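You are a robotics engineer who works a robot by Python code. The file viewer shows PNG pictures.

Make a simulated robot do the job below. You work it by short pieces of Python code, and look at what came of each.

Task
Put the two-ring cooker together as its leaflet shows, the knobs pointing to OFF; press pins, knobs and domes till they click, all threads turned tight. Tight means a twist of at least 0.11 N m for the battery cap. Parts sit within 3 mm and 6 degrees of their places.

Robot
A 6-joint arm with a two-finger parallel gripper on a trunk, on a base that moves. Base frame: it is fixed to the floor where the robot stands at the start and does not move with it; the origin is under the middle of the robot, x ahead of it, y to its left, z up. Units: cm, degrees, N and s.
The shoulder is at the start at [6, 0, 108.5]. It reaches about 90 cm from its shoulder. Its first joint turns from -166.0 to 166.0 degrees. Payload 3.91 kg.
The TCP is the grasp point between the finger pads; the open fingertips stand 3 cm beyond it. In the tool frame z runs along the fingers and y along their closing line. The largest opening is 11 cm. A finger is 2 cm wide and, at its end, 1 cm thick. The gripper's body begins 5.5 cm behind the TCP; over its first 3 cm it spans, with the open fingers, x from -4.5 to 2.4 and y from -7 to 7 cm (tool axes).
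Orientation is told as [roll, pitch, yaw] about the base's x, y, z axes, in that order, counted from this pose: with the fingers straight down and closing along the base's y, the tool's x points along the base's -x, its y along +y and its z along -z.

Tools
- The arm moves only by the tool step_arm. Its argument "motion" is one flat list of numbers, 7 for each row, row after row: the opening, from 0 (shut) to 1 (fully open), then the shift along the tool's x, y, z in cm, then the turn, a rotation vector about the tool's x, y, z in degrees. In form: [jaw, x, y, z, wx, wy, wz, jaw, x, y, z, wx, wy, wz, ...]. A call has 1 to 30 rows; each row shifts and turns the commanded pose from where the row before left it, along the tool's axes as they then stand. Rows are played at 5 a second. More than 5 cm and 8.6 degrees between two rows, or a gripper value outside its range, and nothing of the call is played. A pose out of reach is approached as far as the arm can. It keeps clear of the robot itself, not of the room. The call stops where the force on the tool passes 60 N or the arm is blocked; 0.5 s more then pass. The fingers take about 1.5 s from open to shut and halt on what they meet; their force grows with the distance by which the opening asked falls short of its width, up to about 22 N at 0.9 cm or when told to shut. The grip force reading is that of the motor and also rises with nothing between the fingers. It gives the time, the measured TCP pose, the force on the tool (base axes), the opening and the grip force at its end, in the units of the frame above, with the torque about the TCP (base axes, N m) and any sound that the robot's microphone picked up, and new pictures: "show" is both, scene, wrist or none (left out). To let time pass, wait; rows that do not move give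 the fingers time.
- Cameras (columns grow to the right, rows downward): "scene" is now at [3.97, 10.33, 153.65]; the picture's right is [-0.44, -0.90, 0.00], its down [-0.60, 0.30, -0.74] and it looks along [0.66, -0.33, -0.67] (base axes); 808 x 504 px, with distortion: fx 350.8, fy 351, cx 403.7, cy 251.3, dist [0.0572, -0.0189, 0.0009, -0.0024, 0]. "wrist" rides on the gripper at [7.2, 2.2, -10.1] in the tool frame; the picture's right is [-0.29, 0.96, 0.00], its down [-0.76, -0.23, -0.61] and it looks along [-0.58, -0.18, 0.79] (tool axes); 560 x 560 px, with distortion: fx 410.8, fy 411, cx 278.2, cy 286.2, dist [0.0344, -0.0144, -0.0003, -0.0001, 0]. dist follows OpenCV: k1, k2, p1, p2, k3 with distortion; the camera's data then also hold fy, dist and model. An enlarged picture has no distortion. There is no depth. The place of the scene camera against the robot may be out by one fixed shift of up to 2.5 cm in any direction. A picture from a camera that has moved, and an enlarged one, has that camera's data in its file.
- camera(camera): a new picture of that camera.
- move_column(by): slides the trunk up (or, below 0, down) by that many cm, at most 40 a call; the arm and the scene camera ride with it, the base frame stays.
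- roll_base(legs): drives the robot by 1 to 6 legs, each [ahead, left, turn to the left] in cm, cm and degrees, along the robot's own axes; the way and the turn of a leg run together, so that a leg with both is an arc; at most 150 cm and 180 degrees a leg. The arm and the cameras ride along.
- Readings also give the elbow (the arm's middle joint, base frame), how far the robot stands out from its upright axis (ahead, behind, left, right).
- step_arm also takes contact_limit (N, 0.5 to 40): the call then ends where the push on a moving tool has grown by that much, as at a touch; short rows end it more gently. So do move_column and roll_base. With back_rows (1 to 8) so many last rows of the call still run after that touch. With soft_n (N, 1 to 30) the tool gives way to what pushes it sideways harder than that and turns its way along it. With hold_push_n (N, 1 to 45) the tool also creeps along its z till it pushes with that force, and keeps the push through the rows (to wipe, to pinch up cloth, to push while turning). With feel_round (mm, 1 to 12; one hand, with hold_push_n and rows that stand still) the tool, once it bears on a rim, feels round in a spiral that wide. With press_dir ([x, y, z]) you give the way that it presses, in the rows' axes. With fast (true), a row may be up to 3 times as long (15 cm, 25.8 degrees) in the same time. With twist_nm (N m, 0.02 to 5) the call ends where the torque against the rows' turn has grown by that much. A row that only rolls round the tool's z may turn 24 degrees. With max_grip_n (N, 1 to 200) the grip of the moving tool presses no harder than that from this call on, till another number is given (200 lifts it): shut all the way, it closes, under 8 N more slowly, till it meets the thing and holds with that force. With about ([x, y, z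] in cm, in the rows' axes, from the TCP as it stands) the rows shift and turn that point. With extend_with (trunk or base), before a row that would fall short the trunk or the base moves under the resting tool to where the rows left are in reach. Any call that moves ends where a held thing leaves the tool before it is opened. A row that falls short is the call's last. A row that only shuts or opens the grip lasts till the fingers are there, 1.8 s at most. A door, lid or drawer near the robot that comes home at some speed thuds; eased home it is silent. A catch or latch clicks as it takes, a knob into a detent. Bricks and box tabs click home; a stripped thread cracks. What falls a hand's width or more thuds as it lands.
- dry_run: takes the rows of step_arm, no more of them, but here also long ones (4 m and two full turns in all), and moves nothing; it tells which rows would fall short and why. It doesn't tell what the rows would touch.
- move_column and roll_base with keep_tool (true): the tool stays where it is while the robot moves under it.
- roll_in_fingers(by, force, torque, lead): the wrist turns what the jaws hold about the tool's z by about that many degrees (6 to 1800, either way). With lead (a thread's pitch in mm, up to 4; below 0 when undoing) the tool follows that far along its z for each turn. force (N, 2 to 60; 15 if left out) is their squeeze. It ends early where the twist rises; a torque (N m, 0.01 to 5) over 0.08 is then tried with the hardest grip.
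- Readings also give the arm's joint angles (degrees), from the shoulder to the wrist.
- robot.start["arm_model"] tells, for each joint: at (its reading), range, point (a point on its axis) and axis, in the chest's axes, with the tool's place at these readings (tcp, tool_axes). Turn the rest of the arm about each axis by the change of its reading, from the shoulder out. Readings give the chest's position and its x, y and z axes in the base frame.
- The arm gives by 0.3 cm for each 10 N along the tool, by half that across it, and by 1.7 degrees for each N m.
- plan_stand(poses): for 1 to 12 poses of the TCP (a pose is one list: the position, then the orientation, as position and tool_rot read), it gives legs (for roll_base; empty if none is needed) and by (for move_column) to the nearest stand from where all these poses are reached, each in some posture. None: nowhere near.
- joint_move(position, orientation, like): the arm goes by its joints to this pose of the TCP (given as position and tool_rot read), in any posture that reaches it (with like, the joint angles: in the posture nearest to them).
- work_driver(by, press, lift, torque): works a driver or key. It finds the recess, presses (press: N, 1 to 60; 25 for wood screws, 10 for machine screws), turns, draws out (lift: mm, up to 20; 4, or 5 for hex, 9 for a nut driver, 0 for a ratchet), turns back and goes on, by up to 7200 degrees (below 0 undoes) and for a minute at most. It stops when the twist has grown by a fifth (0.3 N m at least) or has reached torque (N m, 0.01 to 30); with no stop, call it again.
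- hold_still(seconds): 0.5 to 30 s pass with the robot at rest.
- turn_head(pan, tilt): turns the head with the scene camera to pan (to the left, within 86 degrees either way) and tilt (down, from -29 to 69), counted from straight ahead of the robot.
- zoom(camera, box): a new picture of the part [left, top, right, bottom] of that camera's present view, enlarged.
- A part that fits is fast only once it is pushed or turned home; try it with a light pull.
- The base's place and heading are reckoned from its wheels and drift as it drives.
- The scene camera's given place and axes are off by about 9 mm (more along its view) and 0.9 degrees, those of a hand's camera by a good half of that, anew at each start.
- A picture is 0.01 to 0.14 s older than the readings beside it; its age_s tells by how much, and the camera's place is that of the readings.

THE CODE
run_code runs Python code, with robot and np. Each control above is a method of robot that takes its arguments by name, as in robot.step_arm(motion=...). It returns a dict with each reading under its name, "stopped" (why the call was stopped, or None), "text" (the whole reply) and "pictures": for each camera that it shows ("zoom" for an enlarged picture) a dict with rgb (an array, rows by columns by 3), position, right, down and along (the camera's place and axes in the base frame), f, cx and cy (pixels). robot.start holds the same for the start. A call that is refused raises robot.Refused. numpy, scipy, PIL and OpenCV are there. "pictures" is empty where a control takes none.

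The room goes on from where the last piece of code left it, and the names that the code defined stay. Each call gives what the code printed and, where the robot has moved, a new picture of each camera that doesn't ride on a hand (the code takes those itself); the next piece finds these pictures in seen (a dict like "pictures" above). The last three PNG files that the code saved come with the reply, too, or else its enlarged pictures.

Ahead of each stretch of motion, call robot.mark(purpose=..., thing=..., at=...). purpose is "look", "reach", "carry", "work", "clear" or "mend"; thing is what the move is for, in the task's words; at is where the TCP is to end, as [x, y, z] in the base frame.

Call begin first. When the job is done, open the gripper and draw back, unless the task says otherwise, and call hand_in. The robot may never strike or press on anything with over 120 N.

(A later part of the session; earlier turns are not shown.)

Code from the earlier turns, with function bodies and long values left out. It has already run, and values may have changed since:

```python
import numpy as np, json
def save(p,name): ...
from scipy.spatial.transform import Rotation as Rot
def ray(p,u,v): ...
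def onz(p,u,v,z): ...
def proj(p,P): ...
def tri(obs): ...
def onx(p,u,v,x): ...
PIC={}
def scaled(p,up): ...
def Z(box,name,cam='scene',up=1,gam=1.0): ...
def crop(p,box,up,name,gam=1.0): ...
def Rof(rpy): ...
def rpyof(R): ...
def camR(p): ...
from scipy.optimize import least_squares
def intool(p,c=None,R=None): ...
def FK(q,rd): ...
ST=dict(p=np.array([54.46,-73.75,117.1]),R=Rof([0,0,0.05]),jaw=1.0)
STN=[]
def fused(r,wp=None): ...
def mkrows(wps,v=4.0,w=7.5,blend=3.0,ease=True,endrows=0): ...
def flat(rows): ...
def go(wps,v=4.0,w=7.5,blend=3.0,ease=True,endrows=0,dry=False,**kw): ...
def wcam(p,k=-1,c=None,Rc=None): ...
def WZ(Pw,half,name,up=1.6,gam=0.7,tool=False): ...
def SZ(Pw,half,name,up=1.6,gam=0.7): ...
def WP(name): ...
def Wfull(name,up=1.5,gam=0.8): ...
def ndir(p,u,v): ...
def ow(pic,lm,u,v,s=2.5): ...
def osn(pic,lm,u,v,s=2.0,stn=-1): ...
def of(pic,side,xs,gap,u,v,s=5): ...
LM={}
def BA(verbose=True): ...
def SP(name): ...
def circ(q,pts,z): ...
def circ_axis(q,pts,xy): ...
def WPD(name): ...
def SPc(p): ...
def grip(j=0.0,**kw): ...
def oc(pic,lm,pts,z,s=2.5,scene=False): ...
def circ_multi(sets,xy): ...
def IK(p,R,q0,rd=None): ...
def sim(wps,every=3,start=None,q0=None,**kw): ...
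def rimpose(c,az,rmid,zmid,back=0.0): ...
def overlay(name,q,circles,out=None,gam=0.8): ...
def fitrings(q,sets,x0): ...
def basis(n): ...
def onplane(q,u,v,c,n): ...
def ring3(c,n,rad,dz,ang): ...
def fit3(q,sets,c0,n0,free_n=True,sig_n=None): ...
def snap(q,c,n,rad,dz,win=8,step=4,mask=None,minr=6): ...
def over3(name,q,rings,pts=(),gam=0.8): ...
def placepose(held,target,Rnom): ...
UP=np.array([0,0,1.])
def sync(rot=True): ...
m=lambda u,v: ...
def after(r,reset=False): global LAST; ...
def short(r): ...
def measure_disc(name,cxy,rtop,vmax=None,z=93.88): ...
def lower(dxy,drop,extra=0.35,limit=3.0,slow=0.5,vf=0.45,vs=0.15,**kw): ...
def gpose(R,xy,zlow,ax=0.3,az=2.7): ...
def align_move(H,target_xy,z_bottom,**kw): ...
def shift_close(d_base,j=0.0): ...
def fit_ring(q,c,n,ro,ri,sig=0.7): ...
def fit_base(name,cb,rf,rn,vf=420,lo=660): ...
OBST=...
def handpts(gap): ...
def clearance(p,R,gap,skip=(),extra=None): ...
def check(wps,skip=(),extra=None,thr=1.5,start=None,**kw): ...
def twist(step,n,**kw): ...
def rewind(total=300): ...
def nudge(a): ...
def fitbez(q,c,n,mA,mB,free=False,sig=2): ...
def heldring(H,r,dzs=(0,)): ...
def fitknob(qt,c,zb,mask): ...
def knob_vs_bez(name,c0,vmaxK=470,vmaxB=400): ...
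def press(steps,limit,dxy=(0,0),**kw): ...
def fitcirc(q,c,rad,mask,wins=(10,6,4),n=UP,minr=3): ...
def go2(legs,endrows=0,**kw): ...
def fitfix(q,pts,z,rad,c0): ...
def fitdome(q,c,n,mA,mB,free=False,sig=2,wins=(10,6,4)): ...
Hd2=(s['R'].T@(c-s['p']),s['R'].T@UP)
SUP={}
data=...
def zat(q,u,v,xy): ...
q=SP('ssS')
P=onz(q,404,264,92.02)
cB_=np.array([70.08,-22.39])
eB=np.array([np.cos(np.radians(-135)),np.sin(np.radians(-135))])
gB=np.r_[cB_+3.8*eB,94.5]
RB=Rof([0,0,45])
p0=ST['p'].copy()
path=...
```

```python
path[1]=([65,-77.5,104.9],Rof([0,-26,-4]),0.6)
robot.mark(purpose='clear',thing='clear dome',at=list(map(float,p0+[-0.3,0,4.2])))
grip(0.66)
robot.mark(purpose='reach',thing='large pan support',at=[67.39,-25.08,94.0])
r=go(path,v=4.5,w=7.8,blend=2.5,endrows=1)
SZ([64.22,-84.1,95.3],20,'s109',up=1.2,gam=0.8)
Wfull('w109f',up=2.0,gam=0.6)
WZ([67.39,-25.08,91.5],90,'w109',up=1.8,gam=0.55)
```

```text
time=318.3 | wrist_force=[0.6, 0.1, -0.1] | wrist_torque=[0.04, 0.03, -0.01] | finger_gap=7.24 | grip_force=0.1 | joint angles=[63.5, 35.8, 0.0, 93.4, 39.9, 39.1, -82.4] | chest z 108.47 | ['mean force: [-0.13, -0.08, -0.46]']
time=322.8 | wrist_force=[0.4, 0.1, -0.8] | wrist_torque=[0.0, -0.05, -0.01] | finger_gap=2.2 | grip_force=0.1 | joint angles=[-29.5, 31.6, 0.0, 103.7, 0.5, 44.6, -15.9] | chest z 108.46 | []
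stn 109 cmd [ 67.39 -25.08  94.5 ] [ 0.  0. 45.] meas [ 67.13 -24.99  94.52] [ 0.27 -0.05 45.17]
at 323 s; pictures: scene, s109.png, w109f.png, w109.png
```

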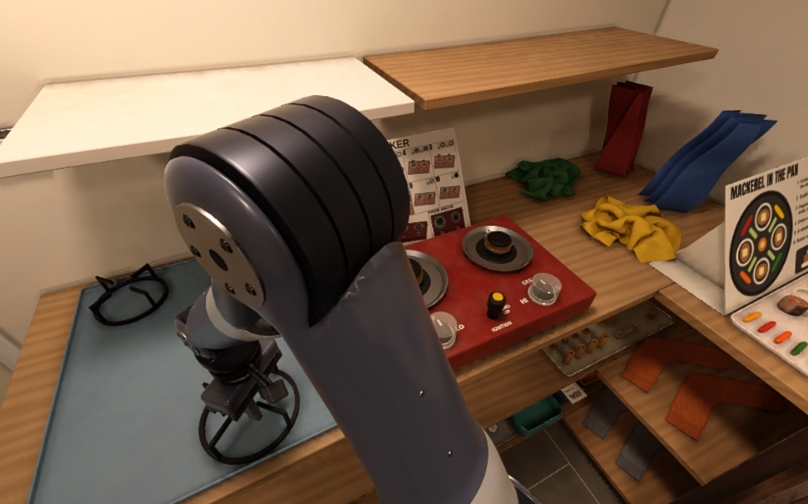

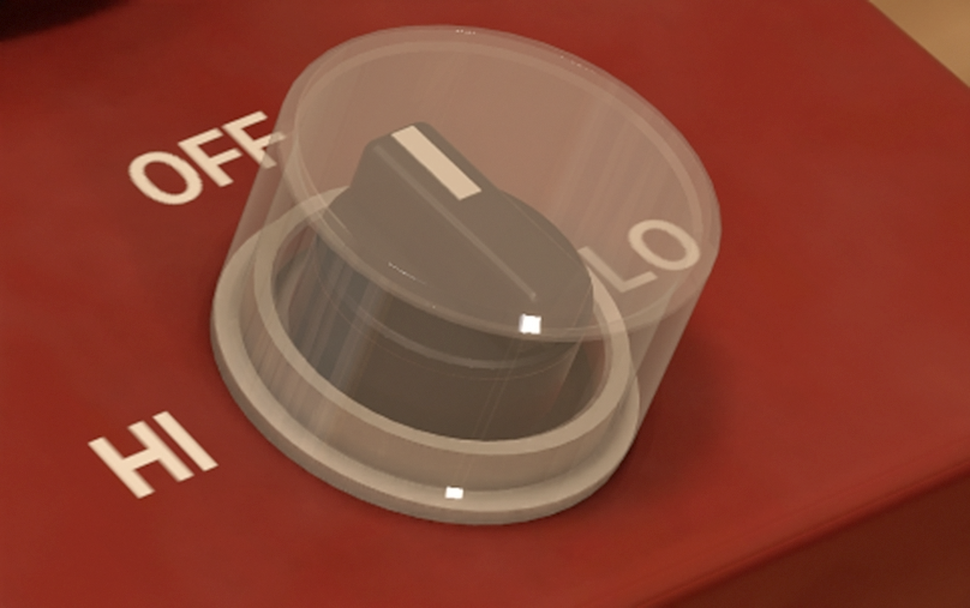

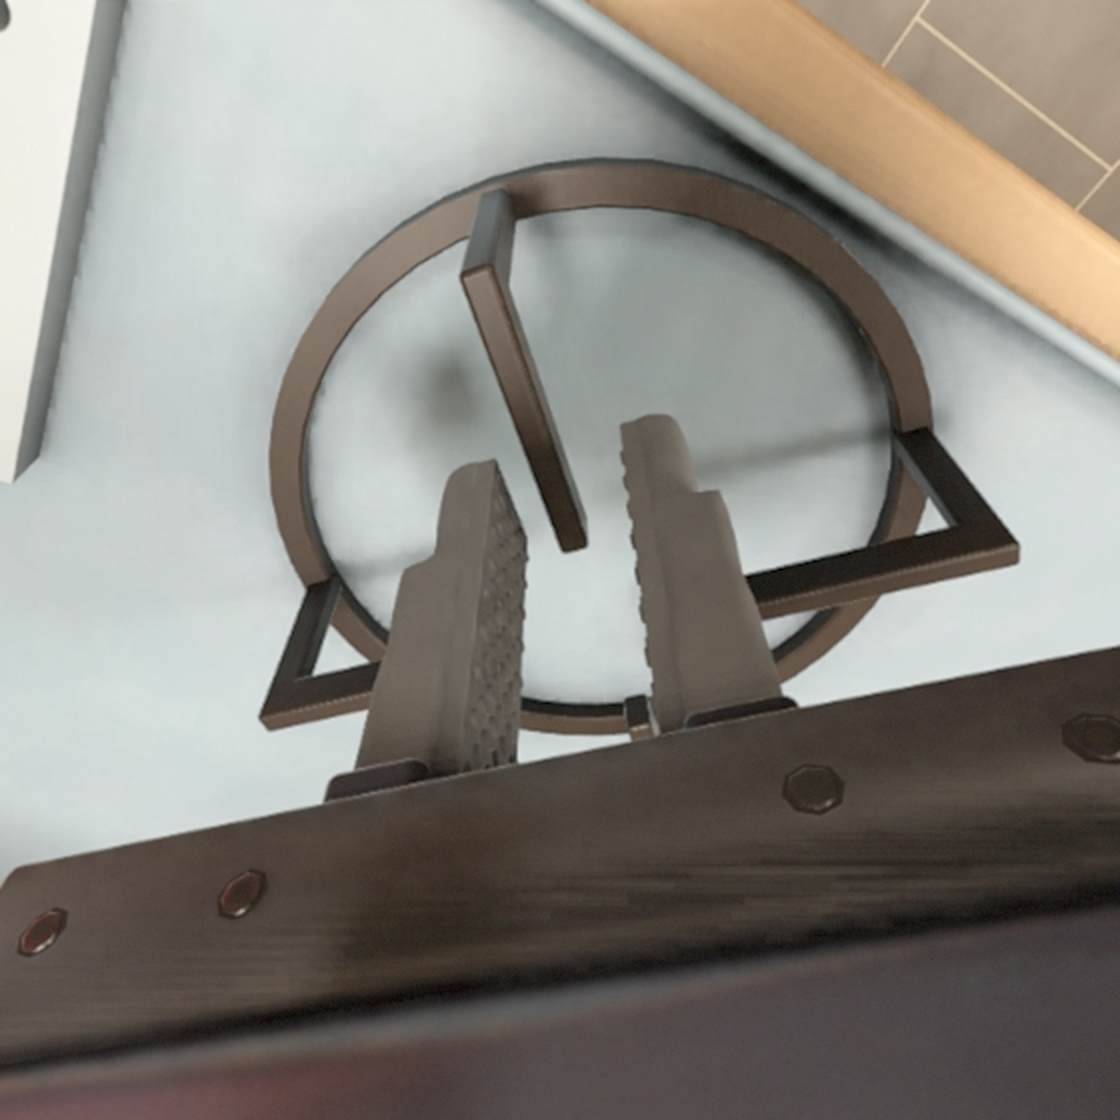

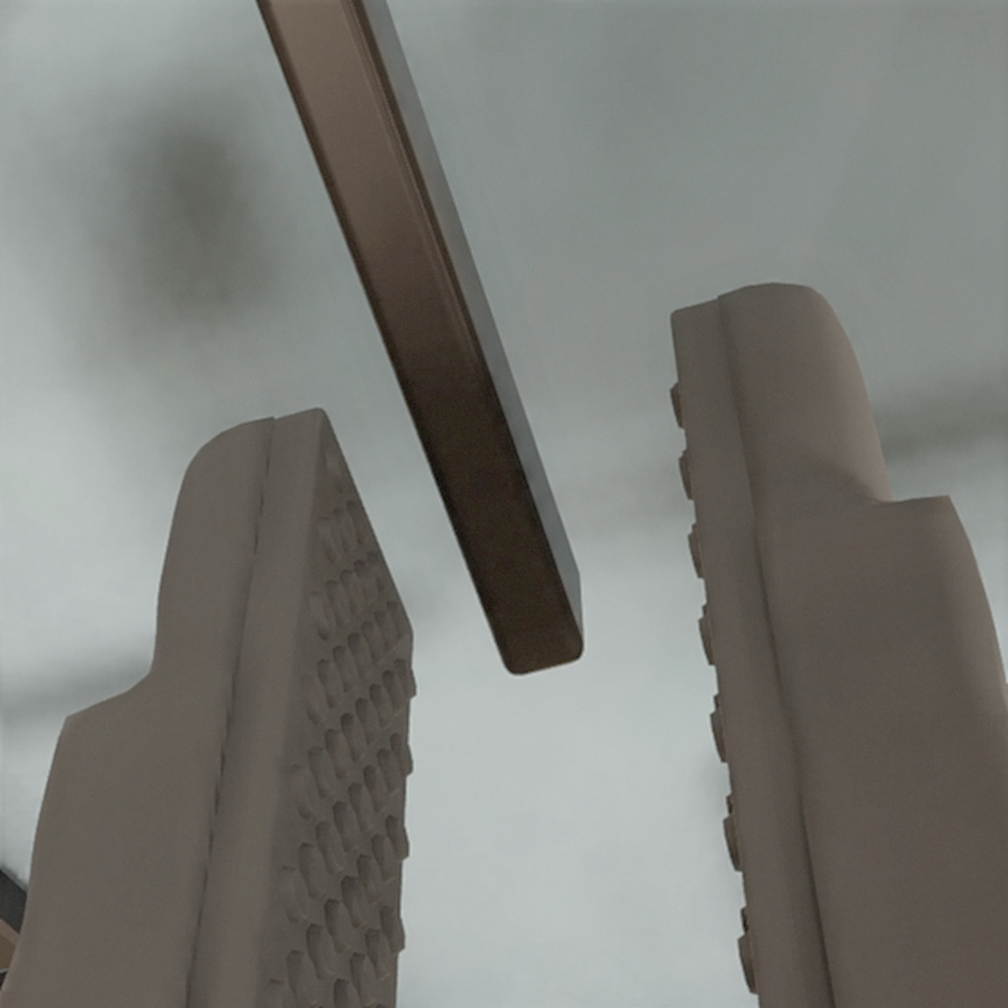

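```python
q=WP('w109f'); s=STN[-1]
def fitsup(q,c,n,ro,ri,h,mO,mI,wins=(10,6,4),free=False,sig=5):
    # outer silhouette near the camera = bottom edge; inner edge near the camera = top edge
    for win in wins:
        a=snap(q,c,n,ro,0,win=win,mask=mO,step=2); b=snap(q,c,n,ri,h,win=win,mask=mI,step=2)
        c,n,e1,e2=fit3(q,[(a,ro,0),(b,ri,h)],c,n,free_n=free,sig_n=sig)
    print('sup',c,n,round(e1,3),round(e2,3),len(a),len(b)); return c,n,a+b
ob=[(620,158),(700,170),(790,210),(420,212),(360,260),(540,165)]
ot=[(270,470),(285,545),(340,630),(560,733),(610,733),(800,672),(860,615),(920,515),(932,410),(280,400)]
it=[(600,205),(700,218),(800,268),(860,335),(400,280),(340,345),(450,248)]
ib=[(560,702),(600,704),(360,608),(315,500),(800,630),(875,540)]
def f(x):
    c=x[:2]; out=[]
    for pts,z,rad in ((ob,86.4,x[2]),(ot,86.4+x[4],x[2]),(ib,86.4,x[3]),(it,86.4+x[4],x[3])):
        out+=[np.linalg.norm(onz(q,u,v,z)[:2]-c)-rad for u,v in pts]
    return out
s_=least_squares(f,[70,-22.4,8.4,7.6,0.7]); print(s_.x,np.abs(s_.fun).max()); cS=s_.x[:2]
for zt in (91.9,92.0,92.1):
    Pp=np.array([onz(q,u,v,zt) for u,v in [(479,272),(574,549),(1018,552),(264,723)]]); print(zt,Pp[:,:2].round(2).tolist(),np.linalg.norm(Pp[:,:2]-cS,axis=1).round(2),(Pp[2]+Pp[3])/2,np.degrees(np.arctan2(*(Pp[1]-Pp[0])[1::-1])),np.degrees(np.arctan2(*(Pp[2]-Pp[3])[1::-1])))
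print('tool',[(s['R'].T@(p_-s['p'])).round(2) for p_ in np.array([onz(q,u,v,92.0) for u,v in [(479,272),(574,549)]])], s['R'].T@(np.r_[cS,86.4]-s['p']))
```

```text
[ 70.06 -22.39   8.45   7.66   0.54] 0.12911361391842302
91.9 [[64.22, -28.26], [68.19, -24.35], [64.16, -16.57], [75.91, -28.29]] [8.28 2.71 8.29 8.31] [ 70.04 -22.43  91.9 ] 44.52277234490957 135.08377634359536
92.0 [[64.18, -28.27], [68.13, -24.39], [64.13, -16.67], [75.79, -28.3]] [8.31 2.78 8.24 8.23] [ 69.96 -22.48  92.  ] 44.522772344909576 135.08377634359536
92.1 [[64.15, -28.28], [68.07, -24.42], [64.1, -16.77], [75.67, -28.3]] [8.34 2.85 8.2  8.15] [ 69.89 -22.54  92.1 ] 44.52277234490966 135.08377634359536
tool [array([ 4.4 , -0.23,  2.51]), array([-1.13, -0.3 ,  2.51])] [-3.9  -0.29  8.12]
at 323 s; pictures: none, as the robot has not moved
```

```python
d=np.array([67.46,-25.07,93.9])-s['p']; dd=ST['R'].T@d
r=robot.step_arm(motion=flat([[0.19,*(dd*0.7),0,0,0.3],[0.12,*(dd*0.3),0,0,0],[0,0,0,0,0,0,0]]))
ST['p']=ST['p']+d; ST['R']=ST['R']@Rot.from_rotvec([0,0,np.radians(0.3)]).as_matrix(); ST['jaw']=0; short(r); after(r)
Wfull('w110f',up=2.0,gam=0.6)
q=WP('w110f'); s=STN[-1]
mO=lambda u,v: v<300 and not(455<u<530)
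mI=lambda u,v: v<400 and not(440<u<560)
c,n,pts=fitsup(q,np.array([70.05,-22.41,86.4]),UP,8.42,7.63,0.55,mO,mI,free=True)
Hs=(s['R'].T@(c-s['p']),s['R'].T@n); print(Hs)
over3('w110f',q,[(c,n,8.42,0),(c,n,8.42,0.55),(c,n,7.63,0.55),(c,n,7.63,0)],pts,gam=0.6)
```

```text
time=324.1 | wrist_force=[-0.4, 0.6, -0.5] | wrist_torque=[0.05, -0.04, 0.08] | finger_gap=0.56 | grip_force=22.0 | joint angles=[-29.4, 32.7, 0.0, 103.5, 0.0, 43.8, -15.4] | chest z 108.46 | []
stn 110 cmd [ 67.72 -25.16  93.88] [ 0.   0.  44.7] meas [ 67.44 -25.02  93.85] [-0.14  0.09 44.87]
sup [ 69.96 -22.47  86.68] [-0.01  0.    1.  ] 0.058 0.022 44 53
(array([-3.6 ,  0.05,  7.17]), array([ 0.01,  0.01, -1.  ]))
at 324 s; pictures: scene, w110f.png
```

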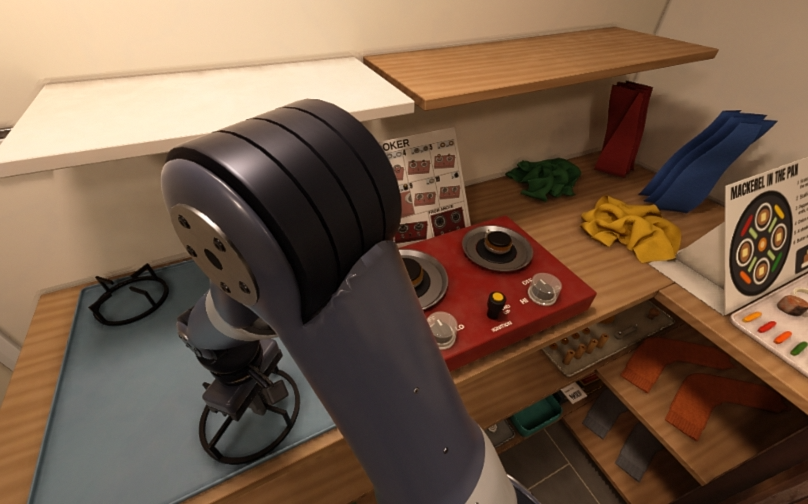

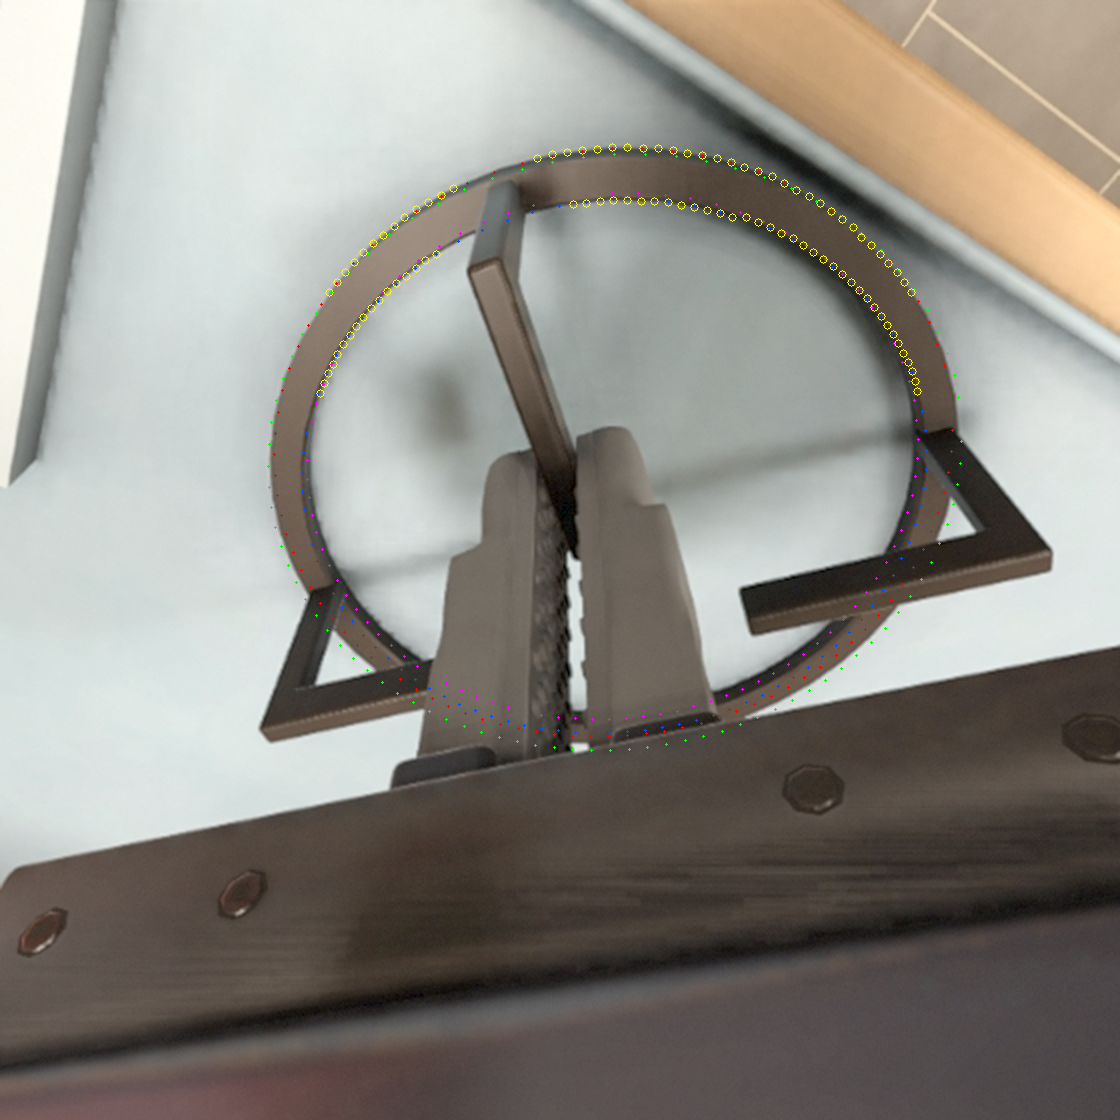

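```python
def sup_edges(q,c,n,M,win,blocked):
    ro,ri,h=M; cam=np.array(q['position']); out=[]
    a_,b_,n=basis(np.array(n,float))
    for rad,sign in ((ro,1),(ri,-1)):
        for dz in (0,h):
            pts=snap(q,c,n,rad,dz,win=win,step=2,mask=lambda u,v: not blocked(u,v))
            keep=[]
            for u,v in pts:
                X=onplane(q,u,v,c+n*dz,n); e_=X-c-n*dz; e_/=np.linalg.norm(e_); w=cam-X; w/=np.linalg.norm(w)
                facing=sign*(e_@w)   # >0: this side face is seen, its outline is the bottom edge
                if (dz==0 and facing>0.03) or (dz>0 and facing<-0.03): keep.append((u,v))
            out.append((keep,rad,dz))
    return out
def blockedB(u,v):
    if 450<u<545 and v<300: return True
    if u>895 and 410<v<625: return True
    if u<365 and 570<v<680: return True
    if 365<=u<735 and v>430: return True
    if 735<=u and 540<v<645: return True
    return v>700
c=np.array([70.05,-22.41,86.4]); M=[8.4,7.6,0.6]
for win in (8,5,4):
    E=sup_edges(q,c,UP,M,win,blockedB)
    def f(x):
        out=[]
        for (pts,_,_),(rad,dz) in zip(E,((x[2],0),(x[2],x[4]),(x[3],0),(x[3],x[4]))):
            out+=[np.linalg.norm(onz(q,u,v,86.4+dz)[:2]-x[:2])-rad for u,v in pts]
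        return out
    s_=least_squares(f,[*c[:2],*M],loss='soft_l1',f_scale=0.03); c=np.r_[s_.x[:2],86.4]; M=list(s_.x[2:]); print(c,np.round(M,3),[len(e[0]) for e in E],np.sqrt(np.mean(s_.fun**2)).round(3))
MB=M
print(fit3(q,E,c,UP))
Hs=(s['R'].T@(c-s['p']),s['R'].T@UP); print(Hs)
over3('w110f',q,[(c,UP,M[0],0),(c,UP,M[0],M[2]),(c,UP,M[1],M[2]),(c,UP,M[1],0)],sum([e[0] for e in E],[]),gam=0.6)
p0=ST['p'].copy()
pp,Rp=placepose(Hs,[80.97,-58.92,95.2],Rof([0,0,43.7])); print(pp,rpyof(Rp))
leg1=[(p0+[0,0,5],None,0),([69.5,-30,104.5],None,0),([75,-46,106.8],Rp,0),(pp+[-0.5,3,4.2],Rp,0),(pp+[0,0,3.9],Rp,0)]
check(leg1+[(pp,Rp,0)],skip=('supB','trayL'),gap=0.56,extra=heldring(Hs,8.4),thr=3,v=4,blend=3); sim(leg1,v=4,blend=3,every=3)
```

```text
[ 69.97 -22.49  86.4 ] [8.39 7.6  0.69] [33, 45, 37, 36] 0.035
[ 69.96 -22.49  86.4 ] [8.38 7.6  0.7 ] [33, 47, 39, 38] 0.018
[ 69.96 -22.49  86.4 ] [8.38 7.6  0.7 ] [33, 47, 40, 38] 0.019
(array([ 69.95, -22.49,  86.4 ]), array([-0.,  0.,  1.]), np.float64(0.06357491469041676), np.float64(0.017992868268969023))
(array([-3.58,  0.04,  7.45]), array([ 0., -0., -1.]))
[ 78.41 -61.4  102.65] [-0.14  0.09 43.7 ]
('held', 'table') 0.67 at 0 / 39 [ 67.72 -25.16  94.54]
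('held', 'burL') 1.51 at 25 / 39 [ 75.86 -49.65 106.82]
('held', 'cooker') 1.6 at 38 / 39 [ 78.41 -61.4  102.65]
('finger', 'burL') 1.8 at 38 / 39 [ 78.41 -61.4  102.65]
('held', 'pinL') 2.19 at 29 / 39 [ 77.06 -54.78 106.84]
0 [ 67.72 -25.16  95.86] [-29.  30. 103.   0.  47. -16.] wrist [ 67.72 -25.16 116.36] err 0.00
3 [ 69.8  -30.89 104.37] [-20.  20.  98.   0.  61. -25.] wrist [ 69.8  -30.89 124.87] err 0.00
6 [ 73.59 -41.89 106.21] [ -3.  21.  94.  -0.  65. -41.] wrist [ 73.58 -41.85 126.71] err 0.00
9 [ 76.71 -53.29 106.83] [ 13.  26.  85.  -0.  68. -56.] wrist [ 76.7  -53.23 127.33] err 0.00
12 [ 78.41 -61.4  106.55] [ 22.  32.  77.  -0.  71. -65.] wrist [ 78.39 -61.34 127.05] err 0.00
rows 13 max step 5.798161680604387
at 324 s; pictures: w110f.png
```

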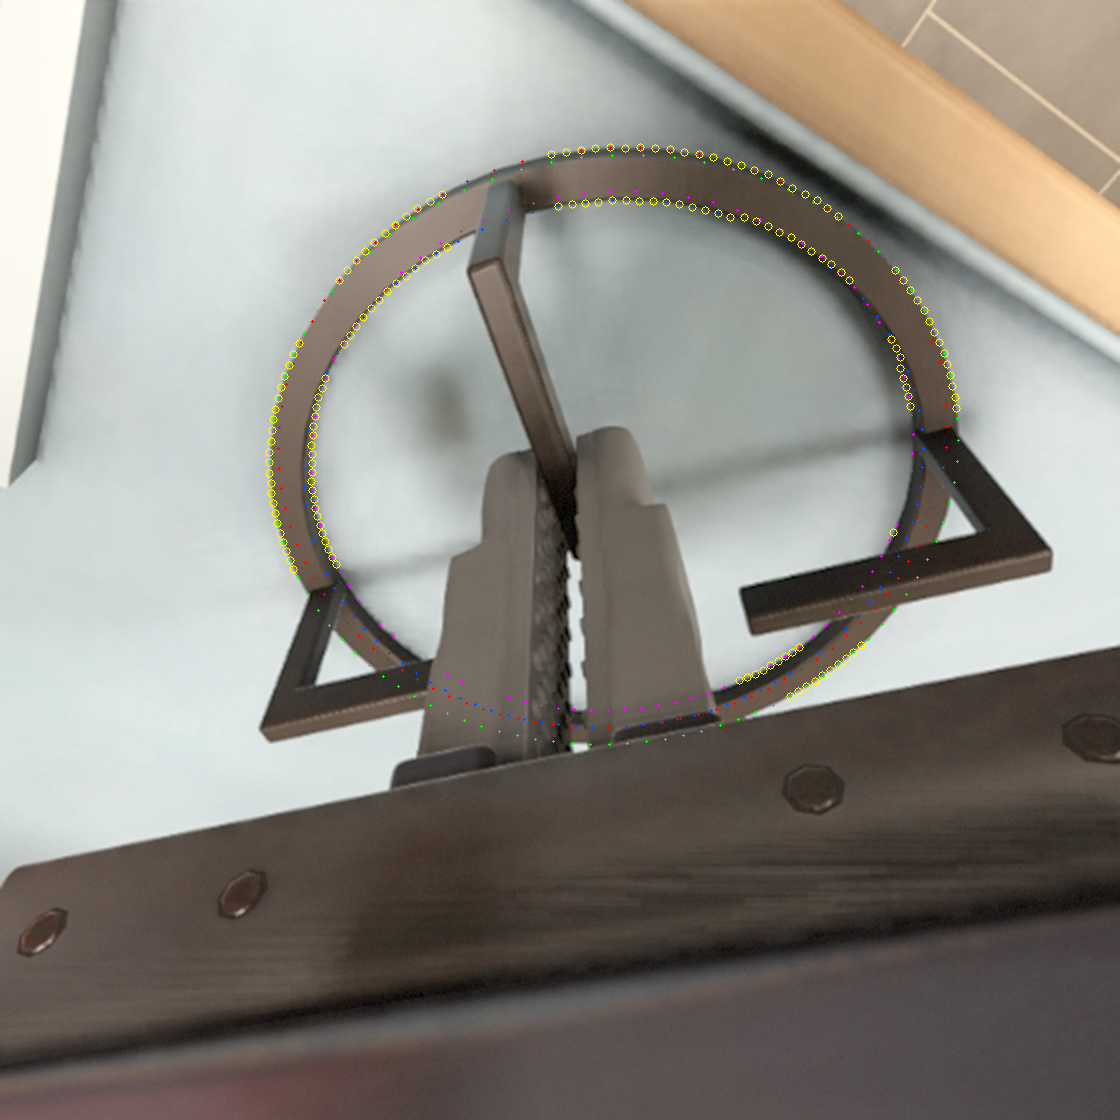

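```python
robot.mark(purpose='carry',thing='large pan support',at=[78.41,-61.4,101.15])
r=go([(p0+[0,0,3],None,0)],v=1.6,endrows=2)
Wfull('w111f',up=2.0,gam=0.6)
def heldsup(name,H,M,blocked,wins=(14,8,5,4)):
    qt=intool(PIC[name]); c,n=H
    for win in wins:
        E=sup_edges(qt,c,n,M,win,blocked); c,n,e1,e2=fit3(qt,E,c,n)
    s=STN[PIC[name]['stn']]; print('held',c,n,round(e2,3),[len(e[0]) for e in E],'world',s['p']+s['R']@c,s['R']@n,'tilt',np.degrees(np.arccos((s['R']@n)[2])).round(2))
    return (c,n),sum([e[0] for e in E],[])
Hs1,pts=heldsup('w111f',Hs,MB,blockedB)
over3('w111f',intool(PIC['w111f']),[(*Hs1,MB[0],0),(*Hs1,MB[0],MB[2]),(*Hs1,MB[1],MB[2]),(*Hs1,MB[1],0)],pts,gam=0.6)
```

```text
time=325.4 | wrist_force=[-0.1, 0.0, -3.1] | wrist_torque=[-0.07, 0.11, -0.01] | finger_gap=0.56 | grip_force=21.9 | joint angles=[-29.4, 29.0, 0.0, 102.2, -0.1, 49.1, -15.1] | chest z 108.46 | ['mean force: [-0.19, 0.47, -3.75]']
stn 111 cmd [ 67.72 -25.16  96.88] [ 0.   0.  44.7] meas [ 67.54 -25.08  96.89] [-0.08  0.35 44.69]
held [-3.57  0.02  7.44] [-0. -0. -1.] 0.015 [32, 45, 43, 38] world [ 70.04 -22.59  89.43] [0.01 0.   1.  ] tilt 0.4
at 325 s; pictures: scene, w111f.png
```

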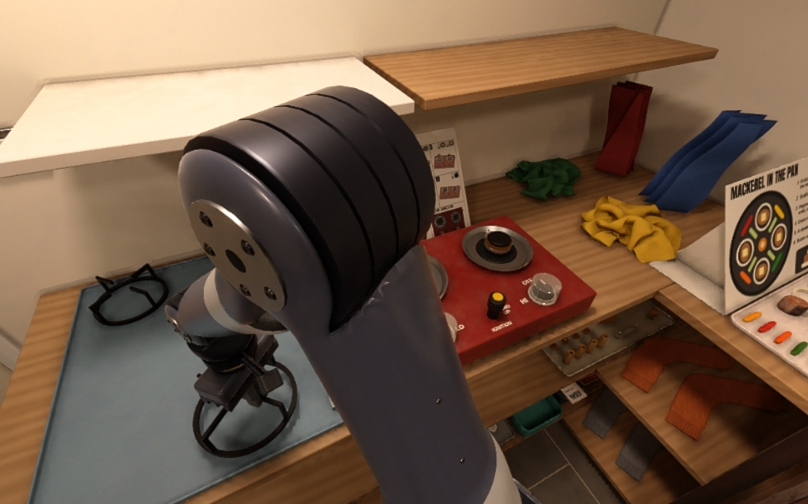

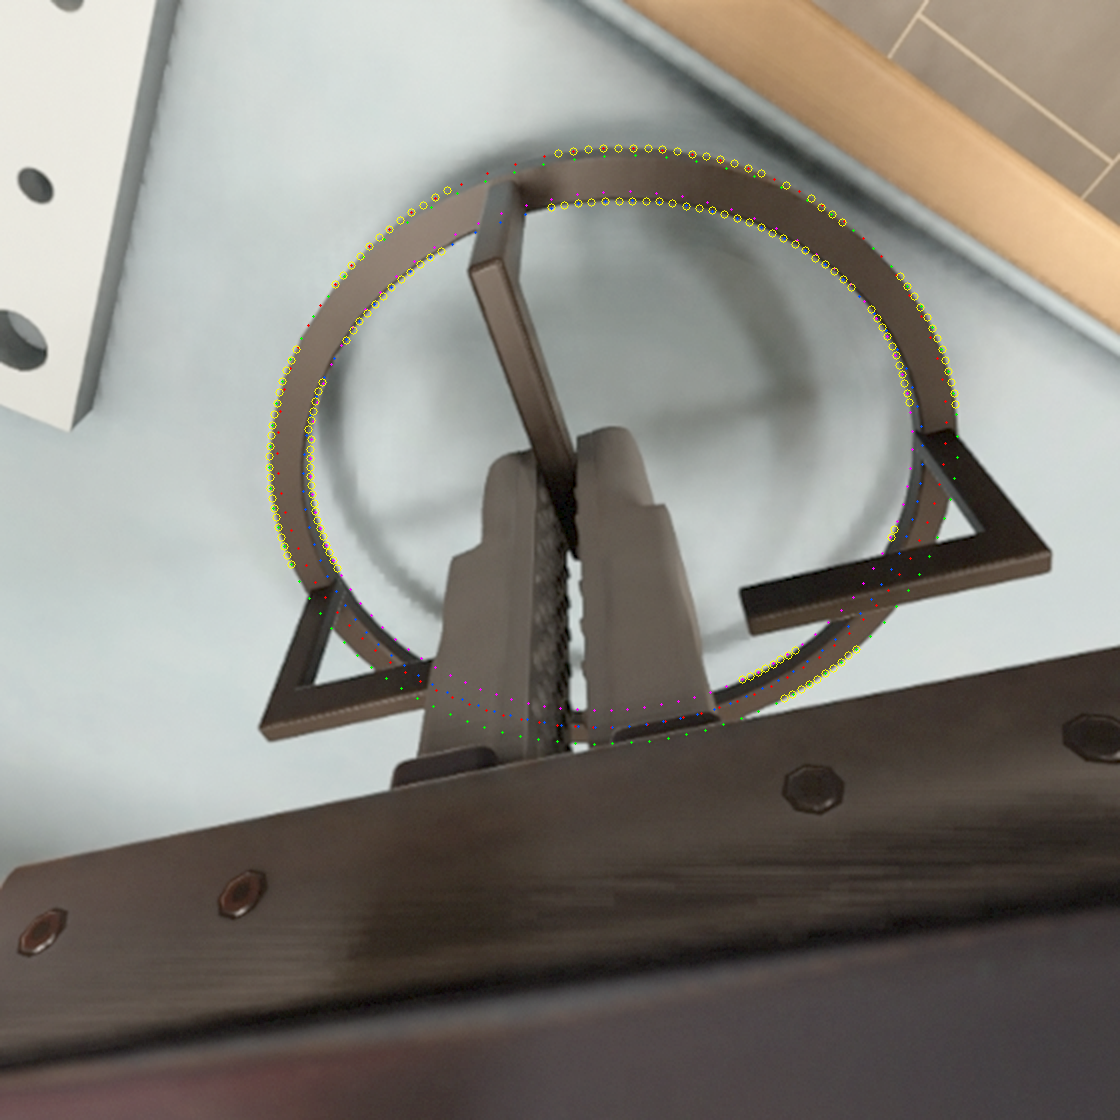

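```python
Hs=Hs1
pp,Rp=placepose(Hs,[81.05,-58.92,95.2],Rof([0,0,43.7])); print(pp,rpyof(Rp))
leg1=[(p0+[0.2,-0.5,6.5],None,0),([69.8,-31,105],None,0),([75,-46,106.9],Rp,0),(pp+[-0.5,3,4.3],Rp,0),(pp+[0,0,3.9],Rp,0)]
r=go2([(leg1,dict(v=3.3,blend=3.0)),([(pp,Rp,0)],dict(v=1.4))],endrows=1); del OBST['supB']
Wfull('w112f',up=2.0,gam=0.7)
SZ([80.95,-58.92,95],42,'s112',up=1.5,gam=0.7)
```

```text
[ 78.45 -61.38 102.64] [-0.23 -0.02 43.7 ]
time=330.3 | wrist_force=[0.2, 0.1, -4.4] | wrist_torque=[-0.13, 0.14, -0.02] | finger_gap=0.56 | grip_force=22.0 | joint angles=[21.5, 34.5, 0.0, 80.6, 0.0, 64.5, -65.2] | chest z 108.49 | []
stn 112 cmd [ 78.45 -61.38 102.64] [-0.23 -0.02 43.7 ] meas [ 78.34 -61.31 102.6 ] [-0.4  -0.07 43.82]
at 330 s; pictures: scene, w112f.png, s112.png
```

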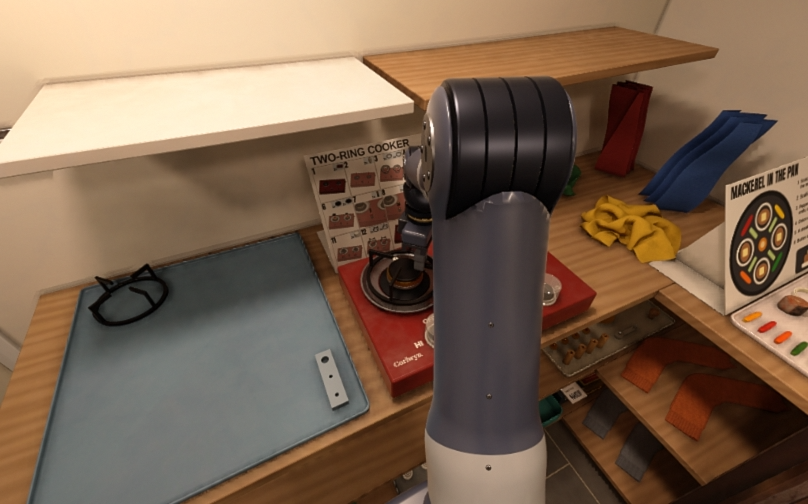

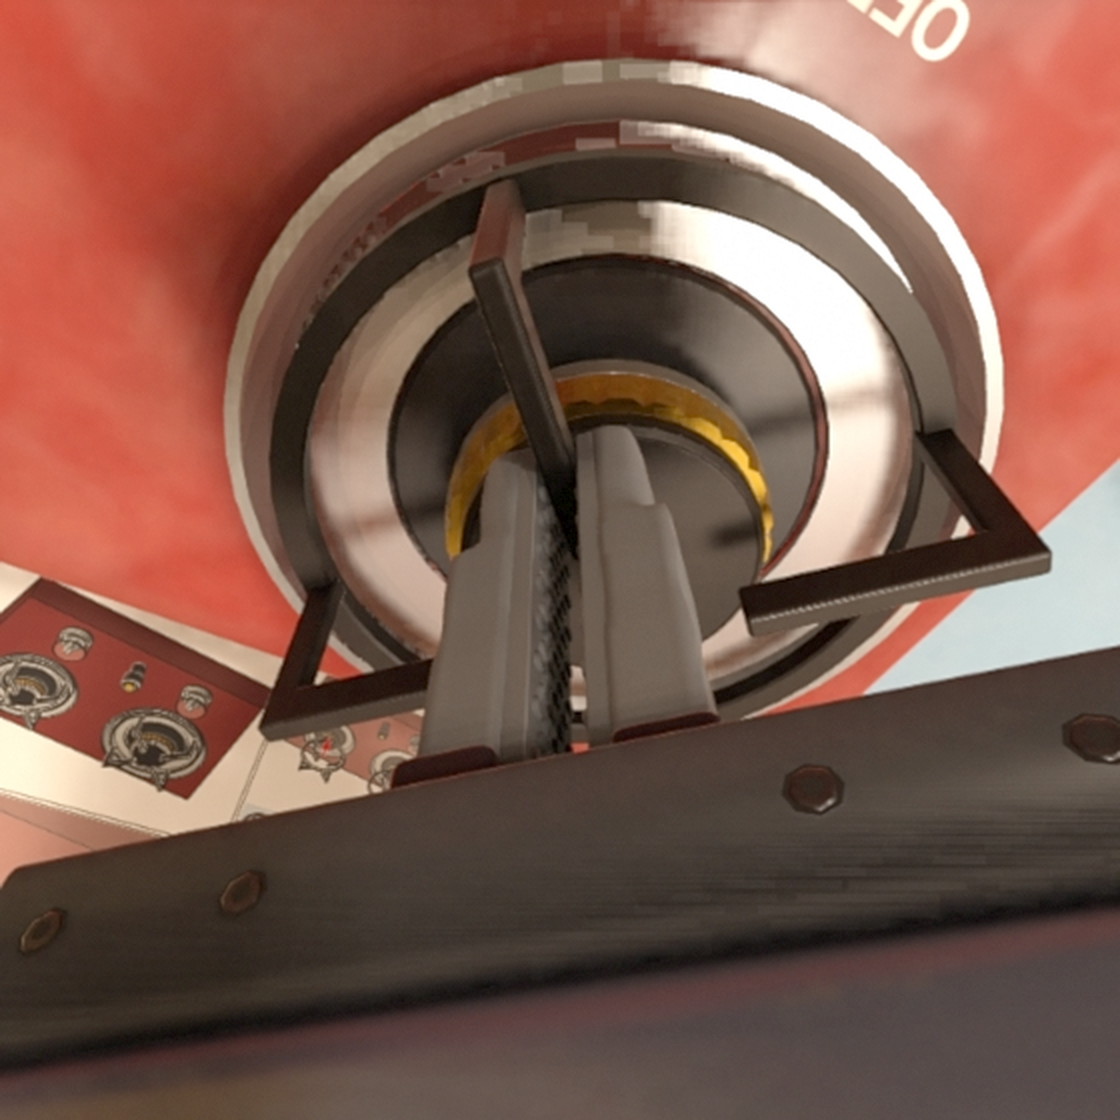

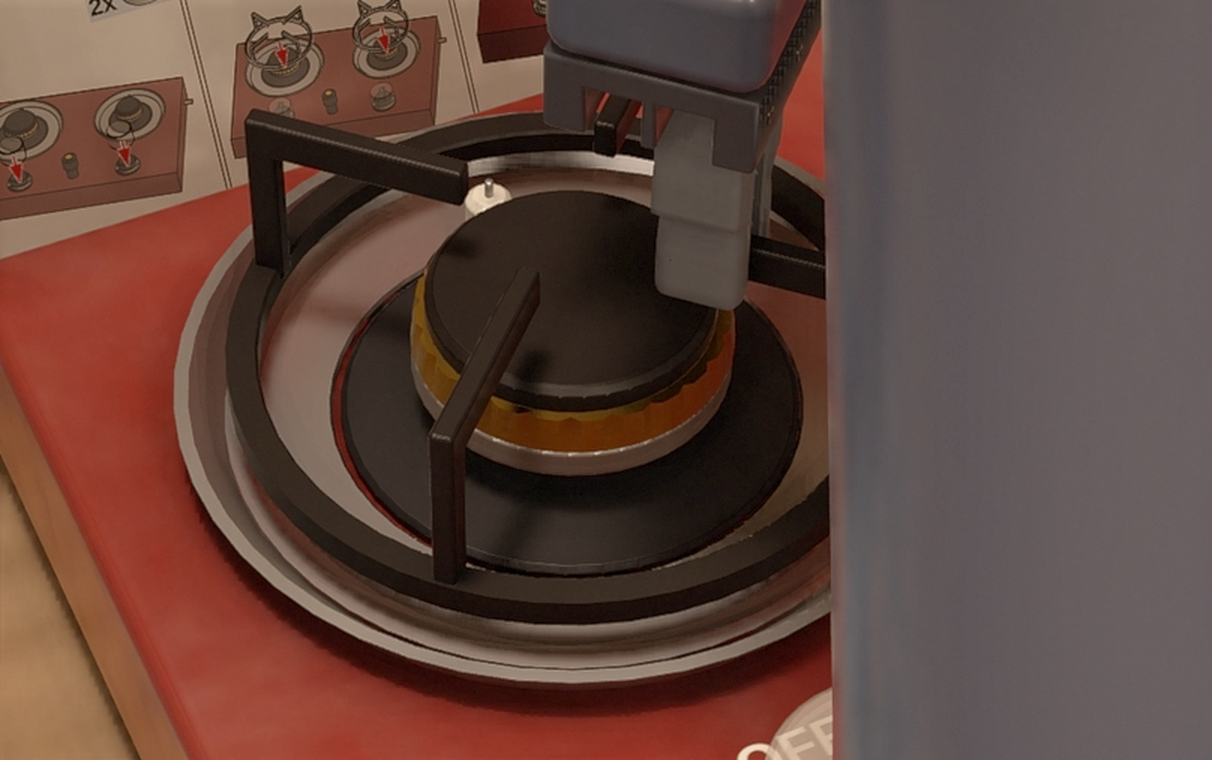

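```python
qw=WP('w112f'); s=STN[-1]
Hs2,pts=heldsup('w112f',Hs,MB,blockedB,wins=(4,3))
cs=s['p']+s['R']@Hs[0]; print('support (as at lift)',cs)
rim=[(620,59),(500,74),(400,118),(310,192),(250,290),(224,400),(232,490),(270,575),(740,72),(850,125),(940,215),(990,310),(1004,400),(995,460)]
for z in (94.65,94.75,94.85): print('rim',circ(qw,rim,z))
ct,rt,a1=fitcirc(qw,circ(qw,rim,94.75)[0],9.8,lambda u,v:v<570 and not(u>900 and v>470),wins=(6,4))
hole=[(600,254),(700,270),(780,320),(820,390),(829,440),(810,520),(775,570),(470,300),(420,355),(390,420),(388,480),(405,535)]
print('tray hole',circ(qw,hole,93.75))
WZ([80.95,-58.92,93.9],125,'w112z',up=2.0,gam=0.6)
over3('w112f',qw,[(ct,UP,rt,0),(cs,s['R']@Hs[1],MB[0],0),(cs,s['R']@Hs[1],MB[1],MB[2])],a1,gam=0.7)
```

```text
held [-3.57  0.02  7.44] [-0. -0. -1.] 0.016 [26, 45, 36, 38] world [ 80.95 -58.85  95.17] [-0.  0.  1.] tilt 0.23
support (as at lift) [ 80.95 -58.85  95.17]
rim (array([ 80.98, -58.84,  94.65]), np.float64(9.835543847165383), np.float64(0.10548475143233027))
rim (array([ 80.93, -58.87,  94.75]), np.float64(9.782234057056847), np.float64(0.10491301182676516))
rim (array([ 80.87, -58.91,  94.85]), np.float64(9.7289242669484), np.float64(0.1043412722214736))
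circle [ 80.91 -58.85  94.75] 9.786 62 0.0073
tray hole (array([ 80.97, -58.82,  93.75]), np.float64(5.964801917527292), np.float64(0.049186868223237035))
at 330 s; pictures: w112z.png, w112f.png
```

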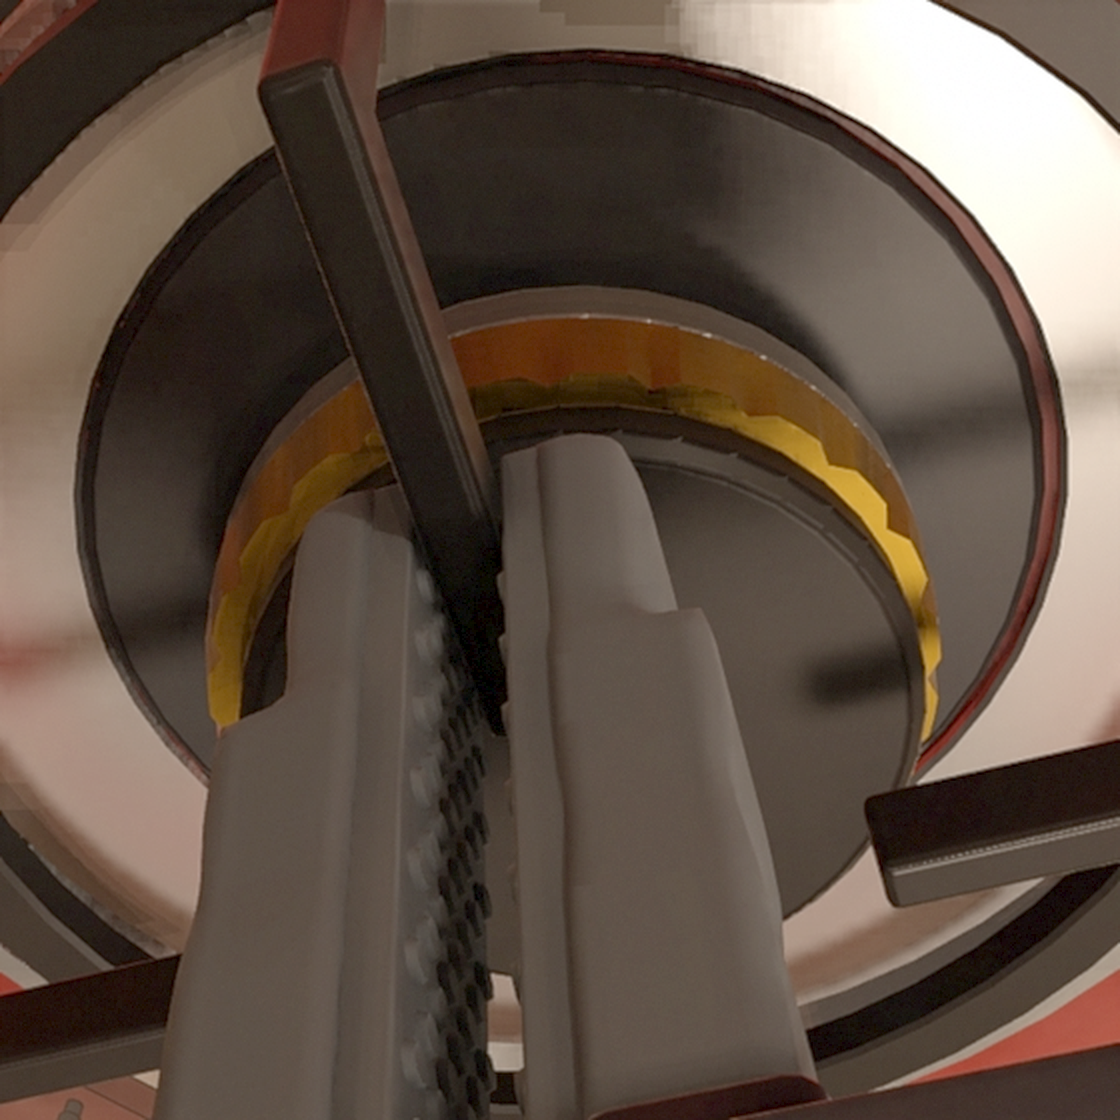

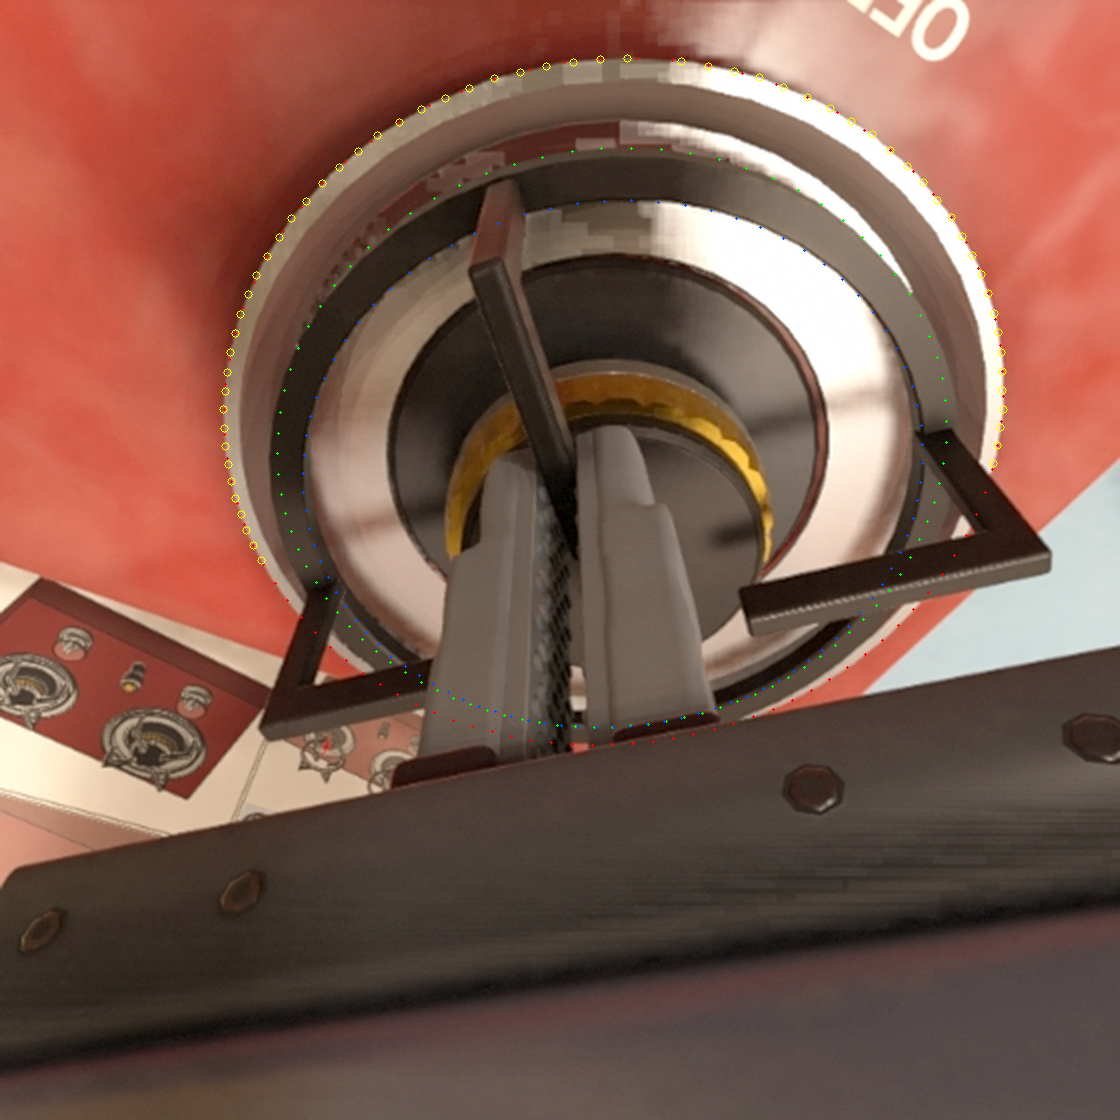

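```python
r=lower([0.0,-0.03],1.47,extra=0.45,limit=4.0,slow=0.45)
s=STN[-1]; print('support',s['p']+s['R']@Hs[0])
Wfull('w113f',up=2.0,gam=0.7)
SZ([80.95,-58.92,95],42,'s113',up=1.5,gam=0.7)
```

```text
time=332.2 | wrist_force=[-1.0, 0.5, -2.8] | wrist_torque=[-0.09, 0.09, -0.04] | finger_gap=0.56 | grip_force=22.2 | joint angles=[21.5, 35.5, 0.0, 81.6, 0.1, 62.6, -65.2] | chest z 108.49 | ["stopped in row 7: the force on the tool changed by as much as was asked; the commanded pose now lies on the row's line, as far along as the tool got"]
stn 113 cmd [ 78.33 -61.32 101.31] [-0.23 -0.02 43.7 ] meas [ 78.33 -61.32 101.31] [-0.27 -0.16 43.84]
support [ 80.94 -58.84  93.88]
at 332 s; pictures: scene, w113f.png, s113.png
```

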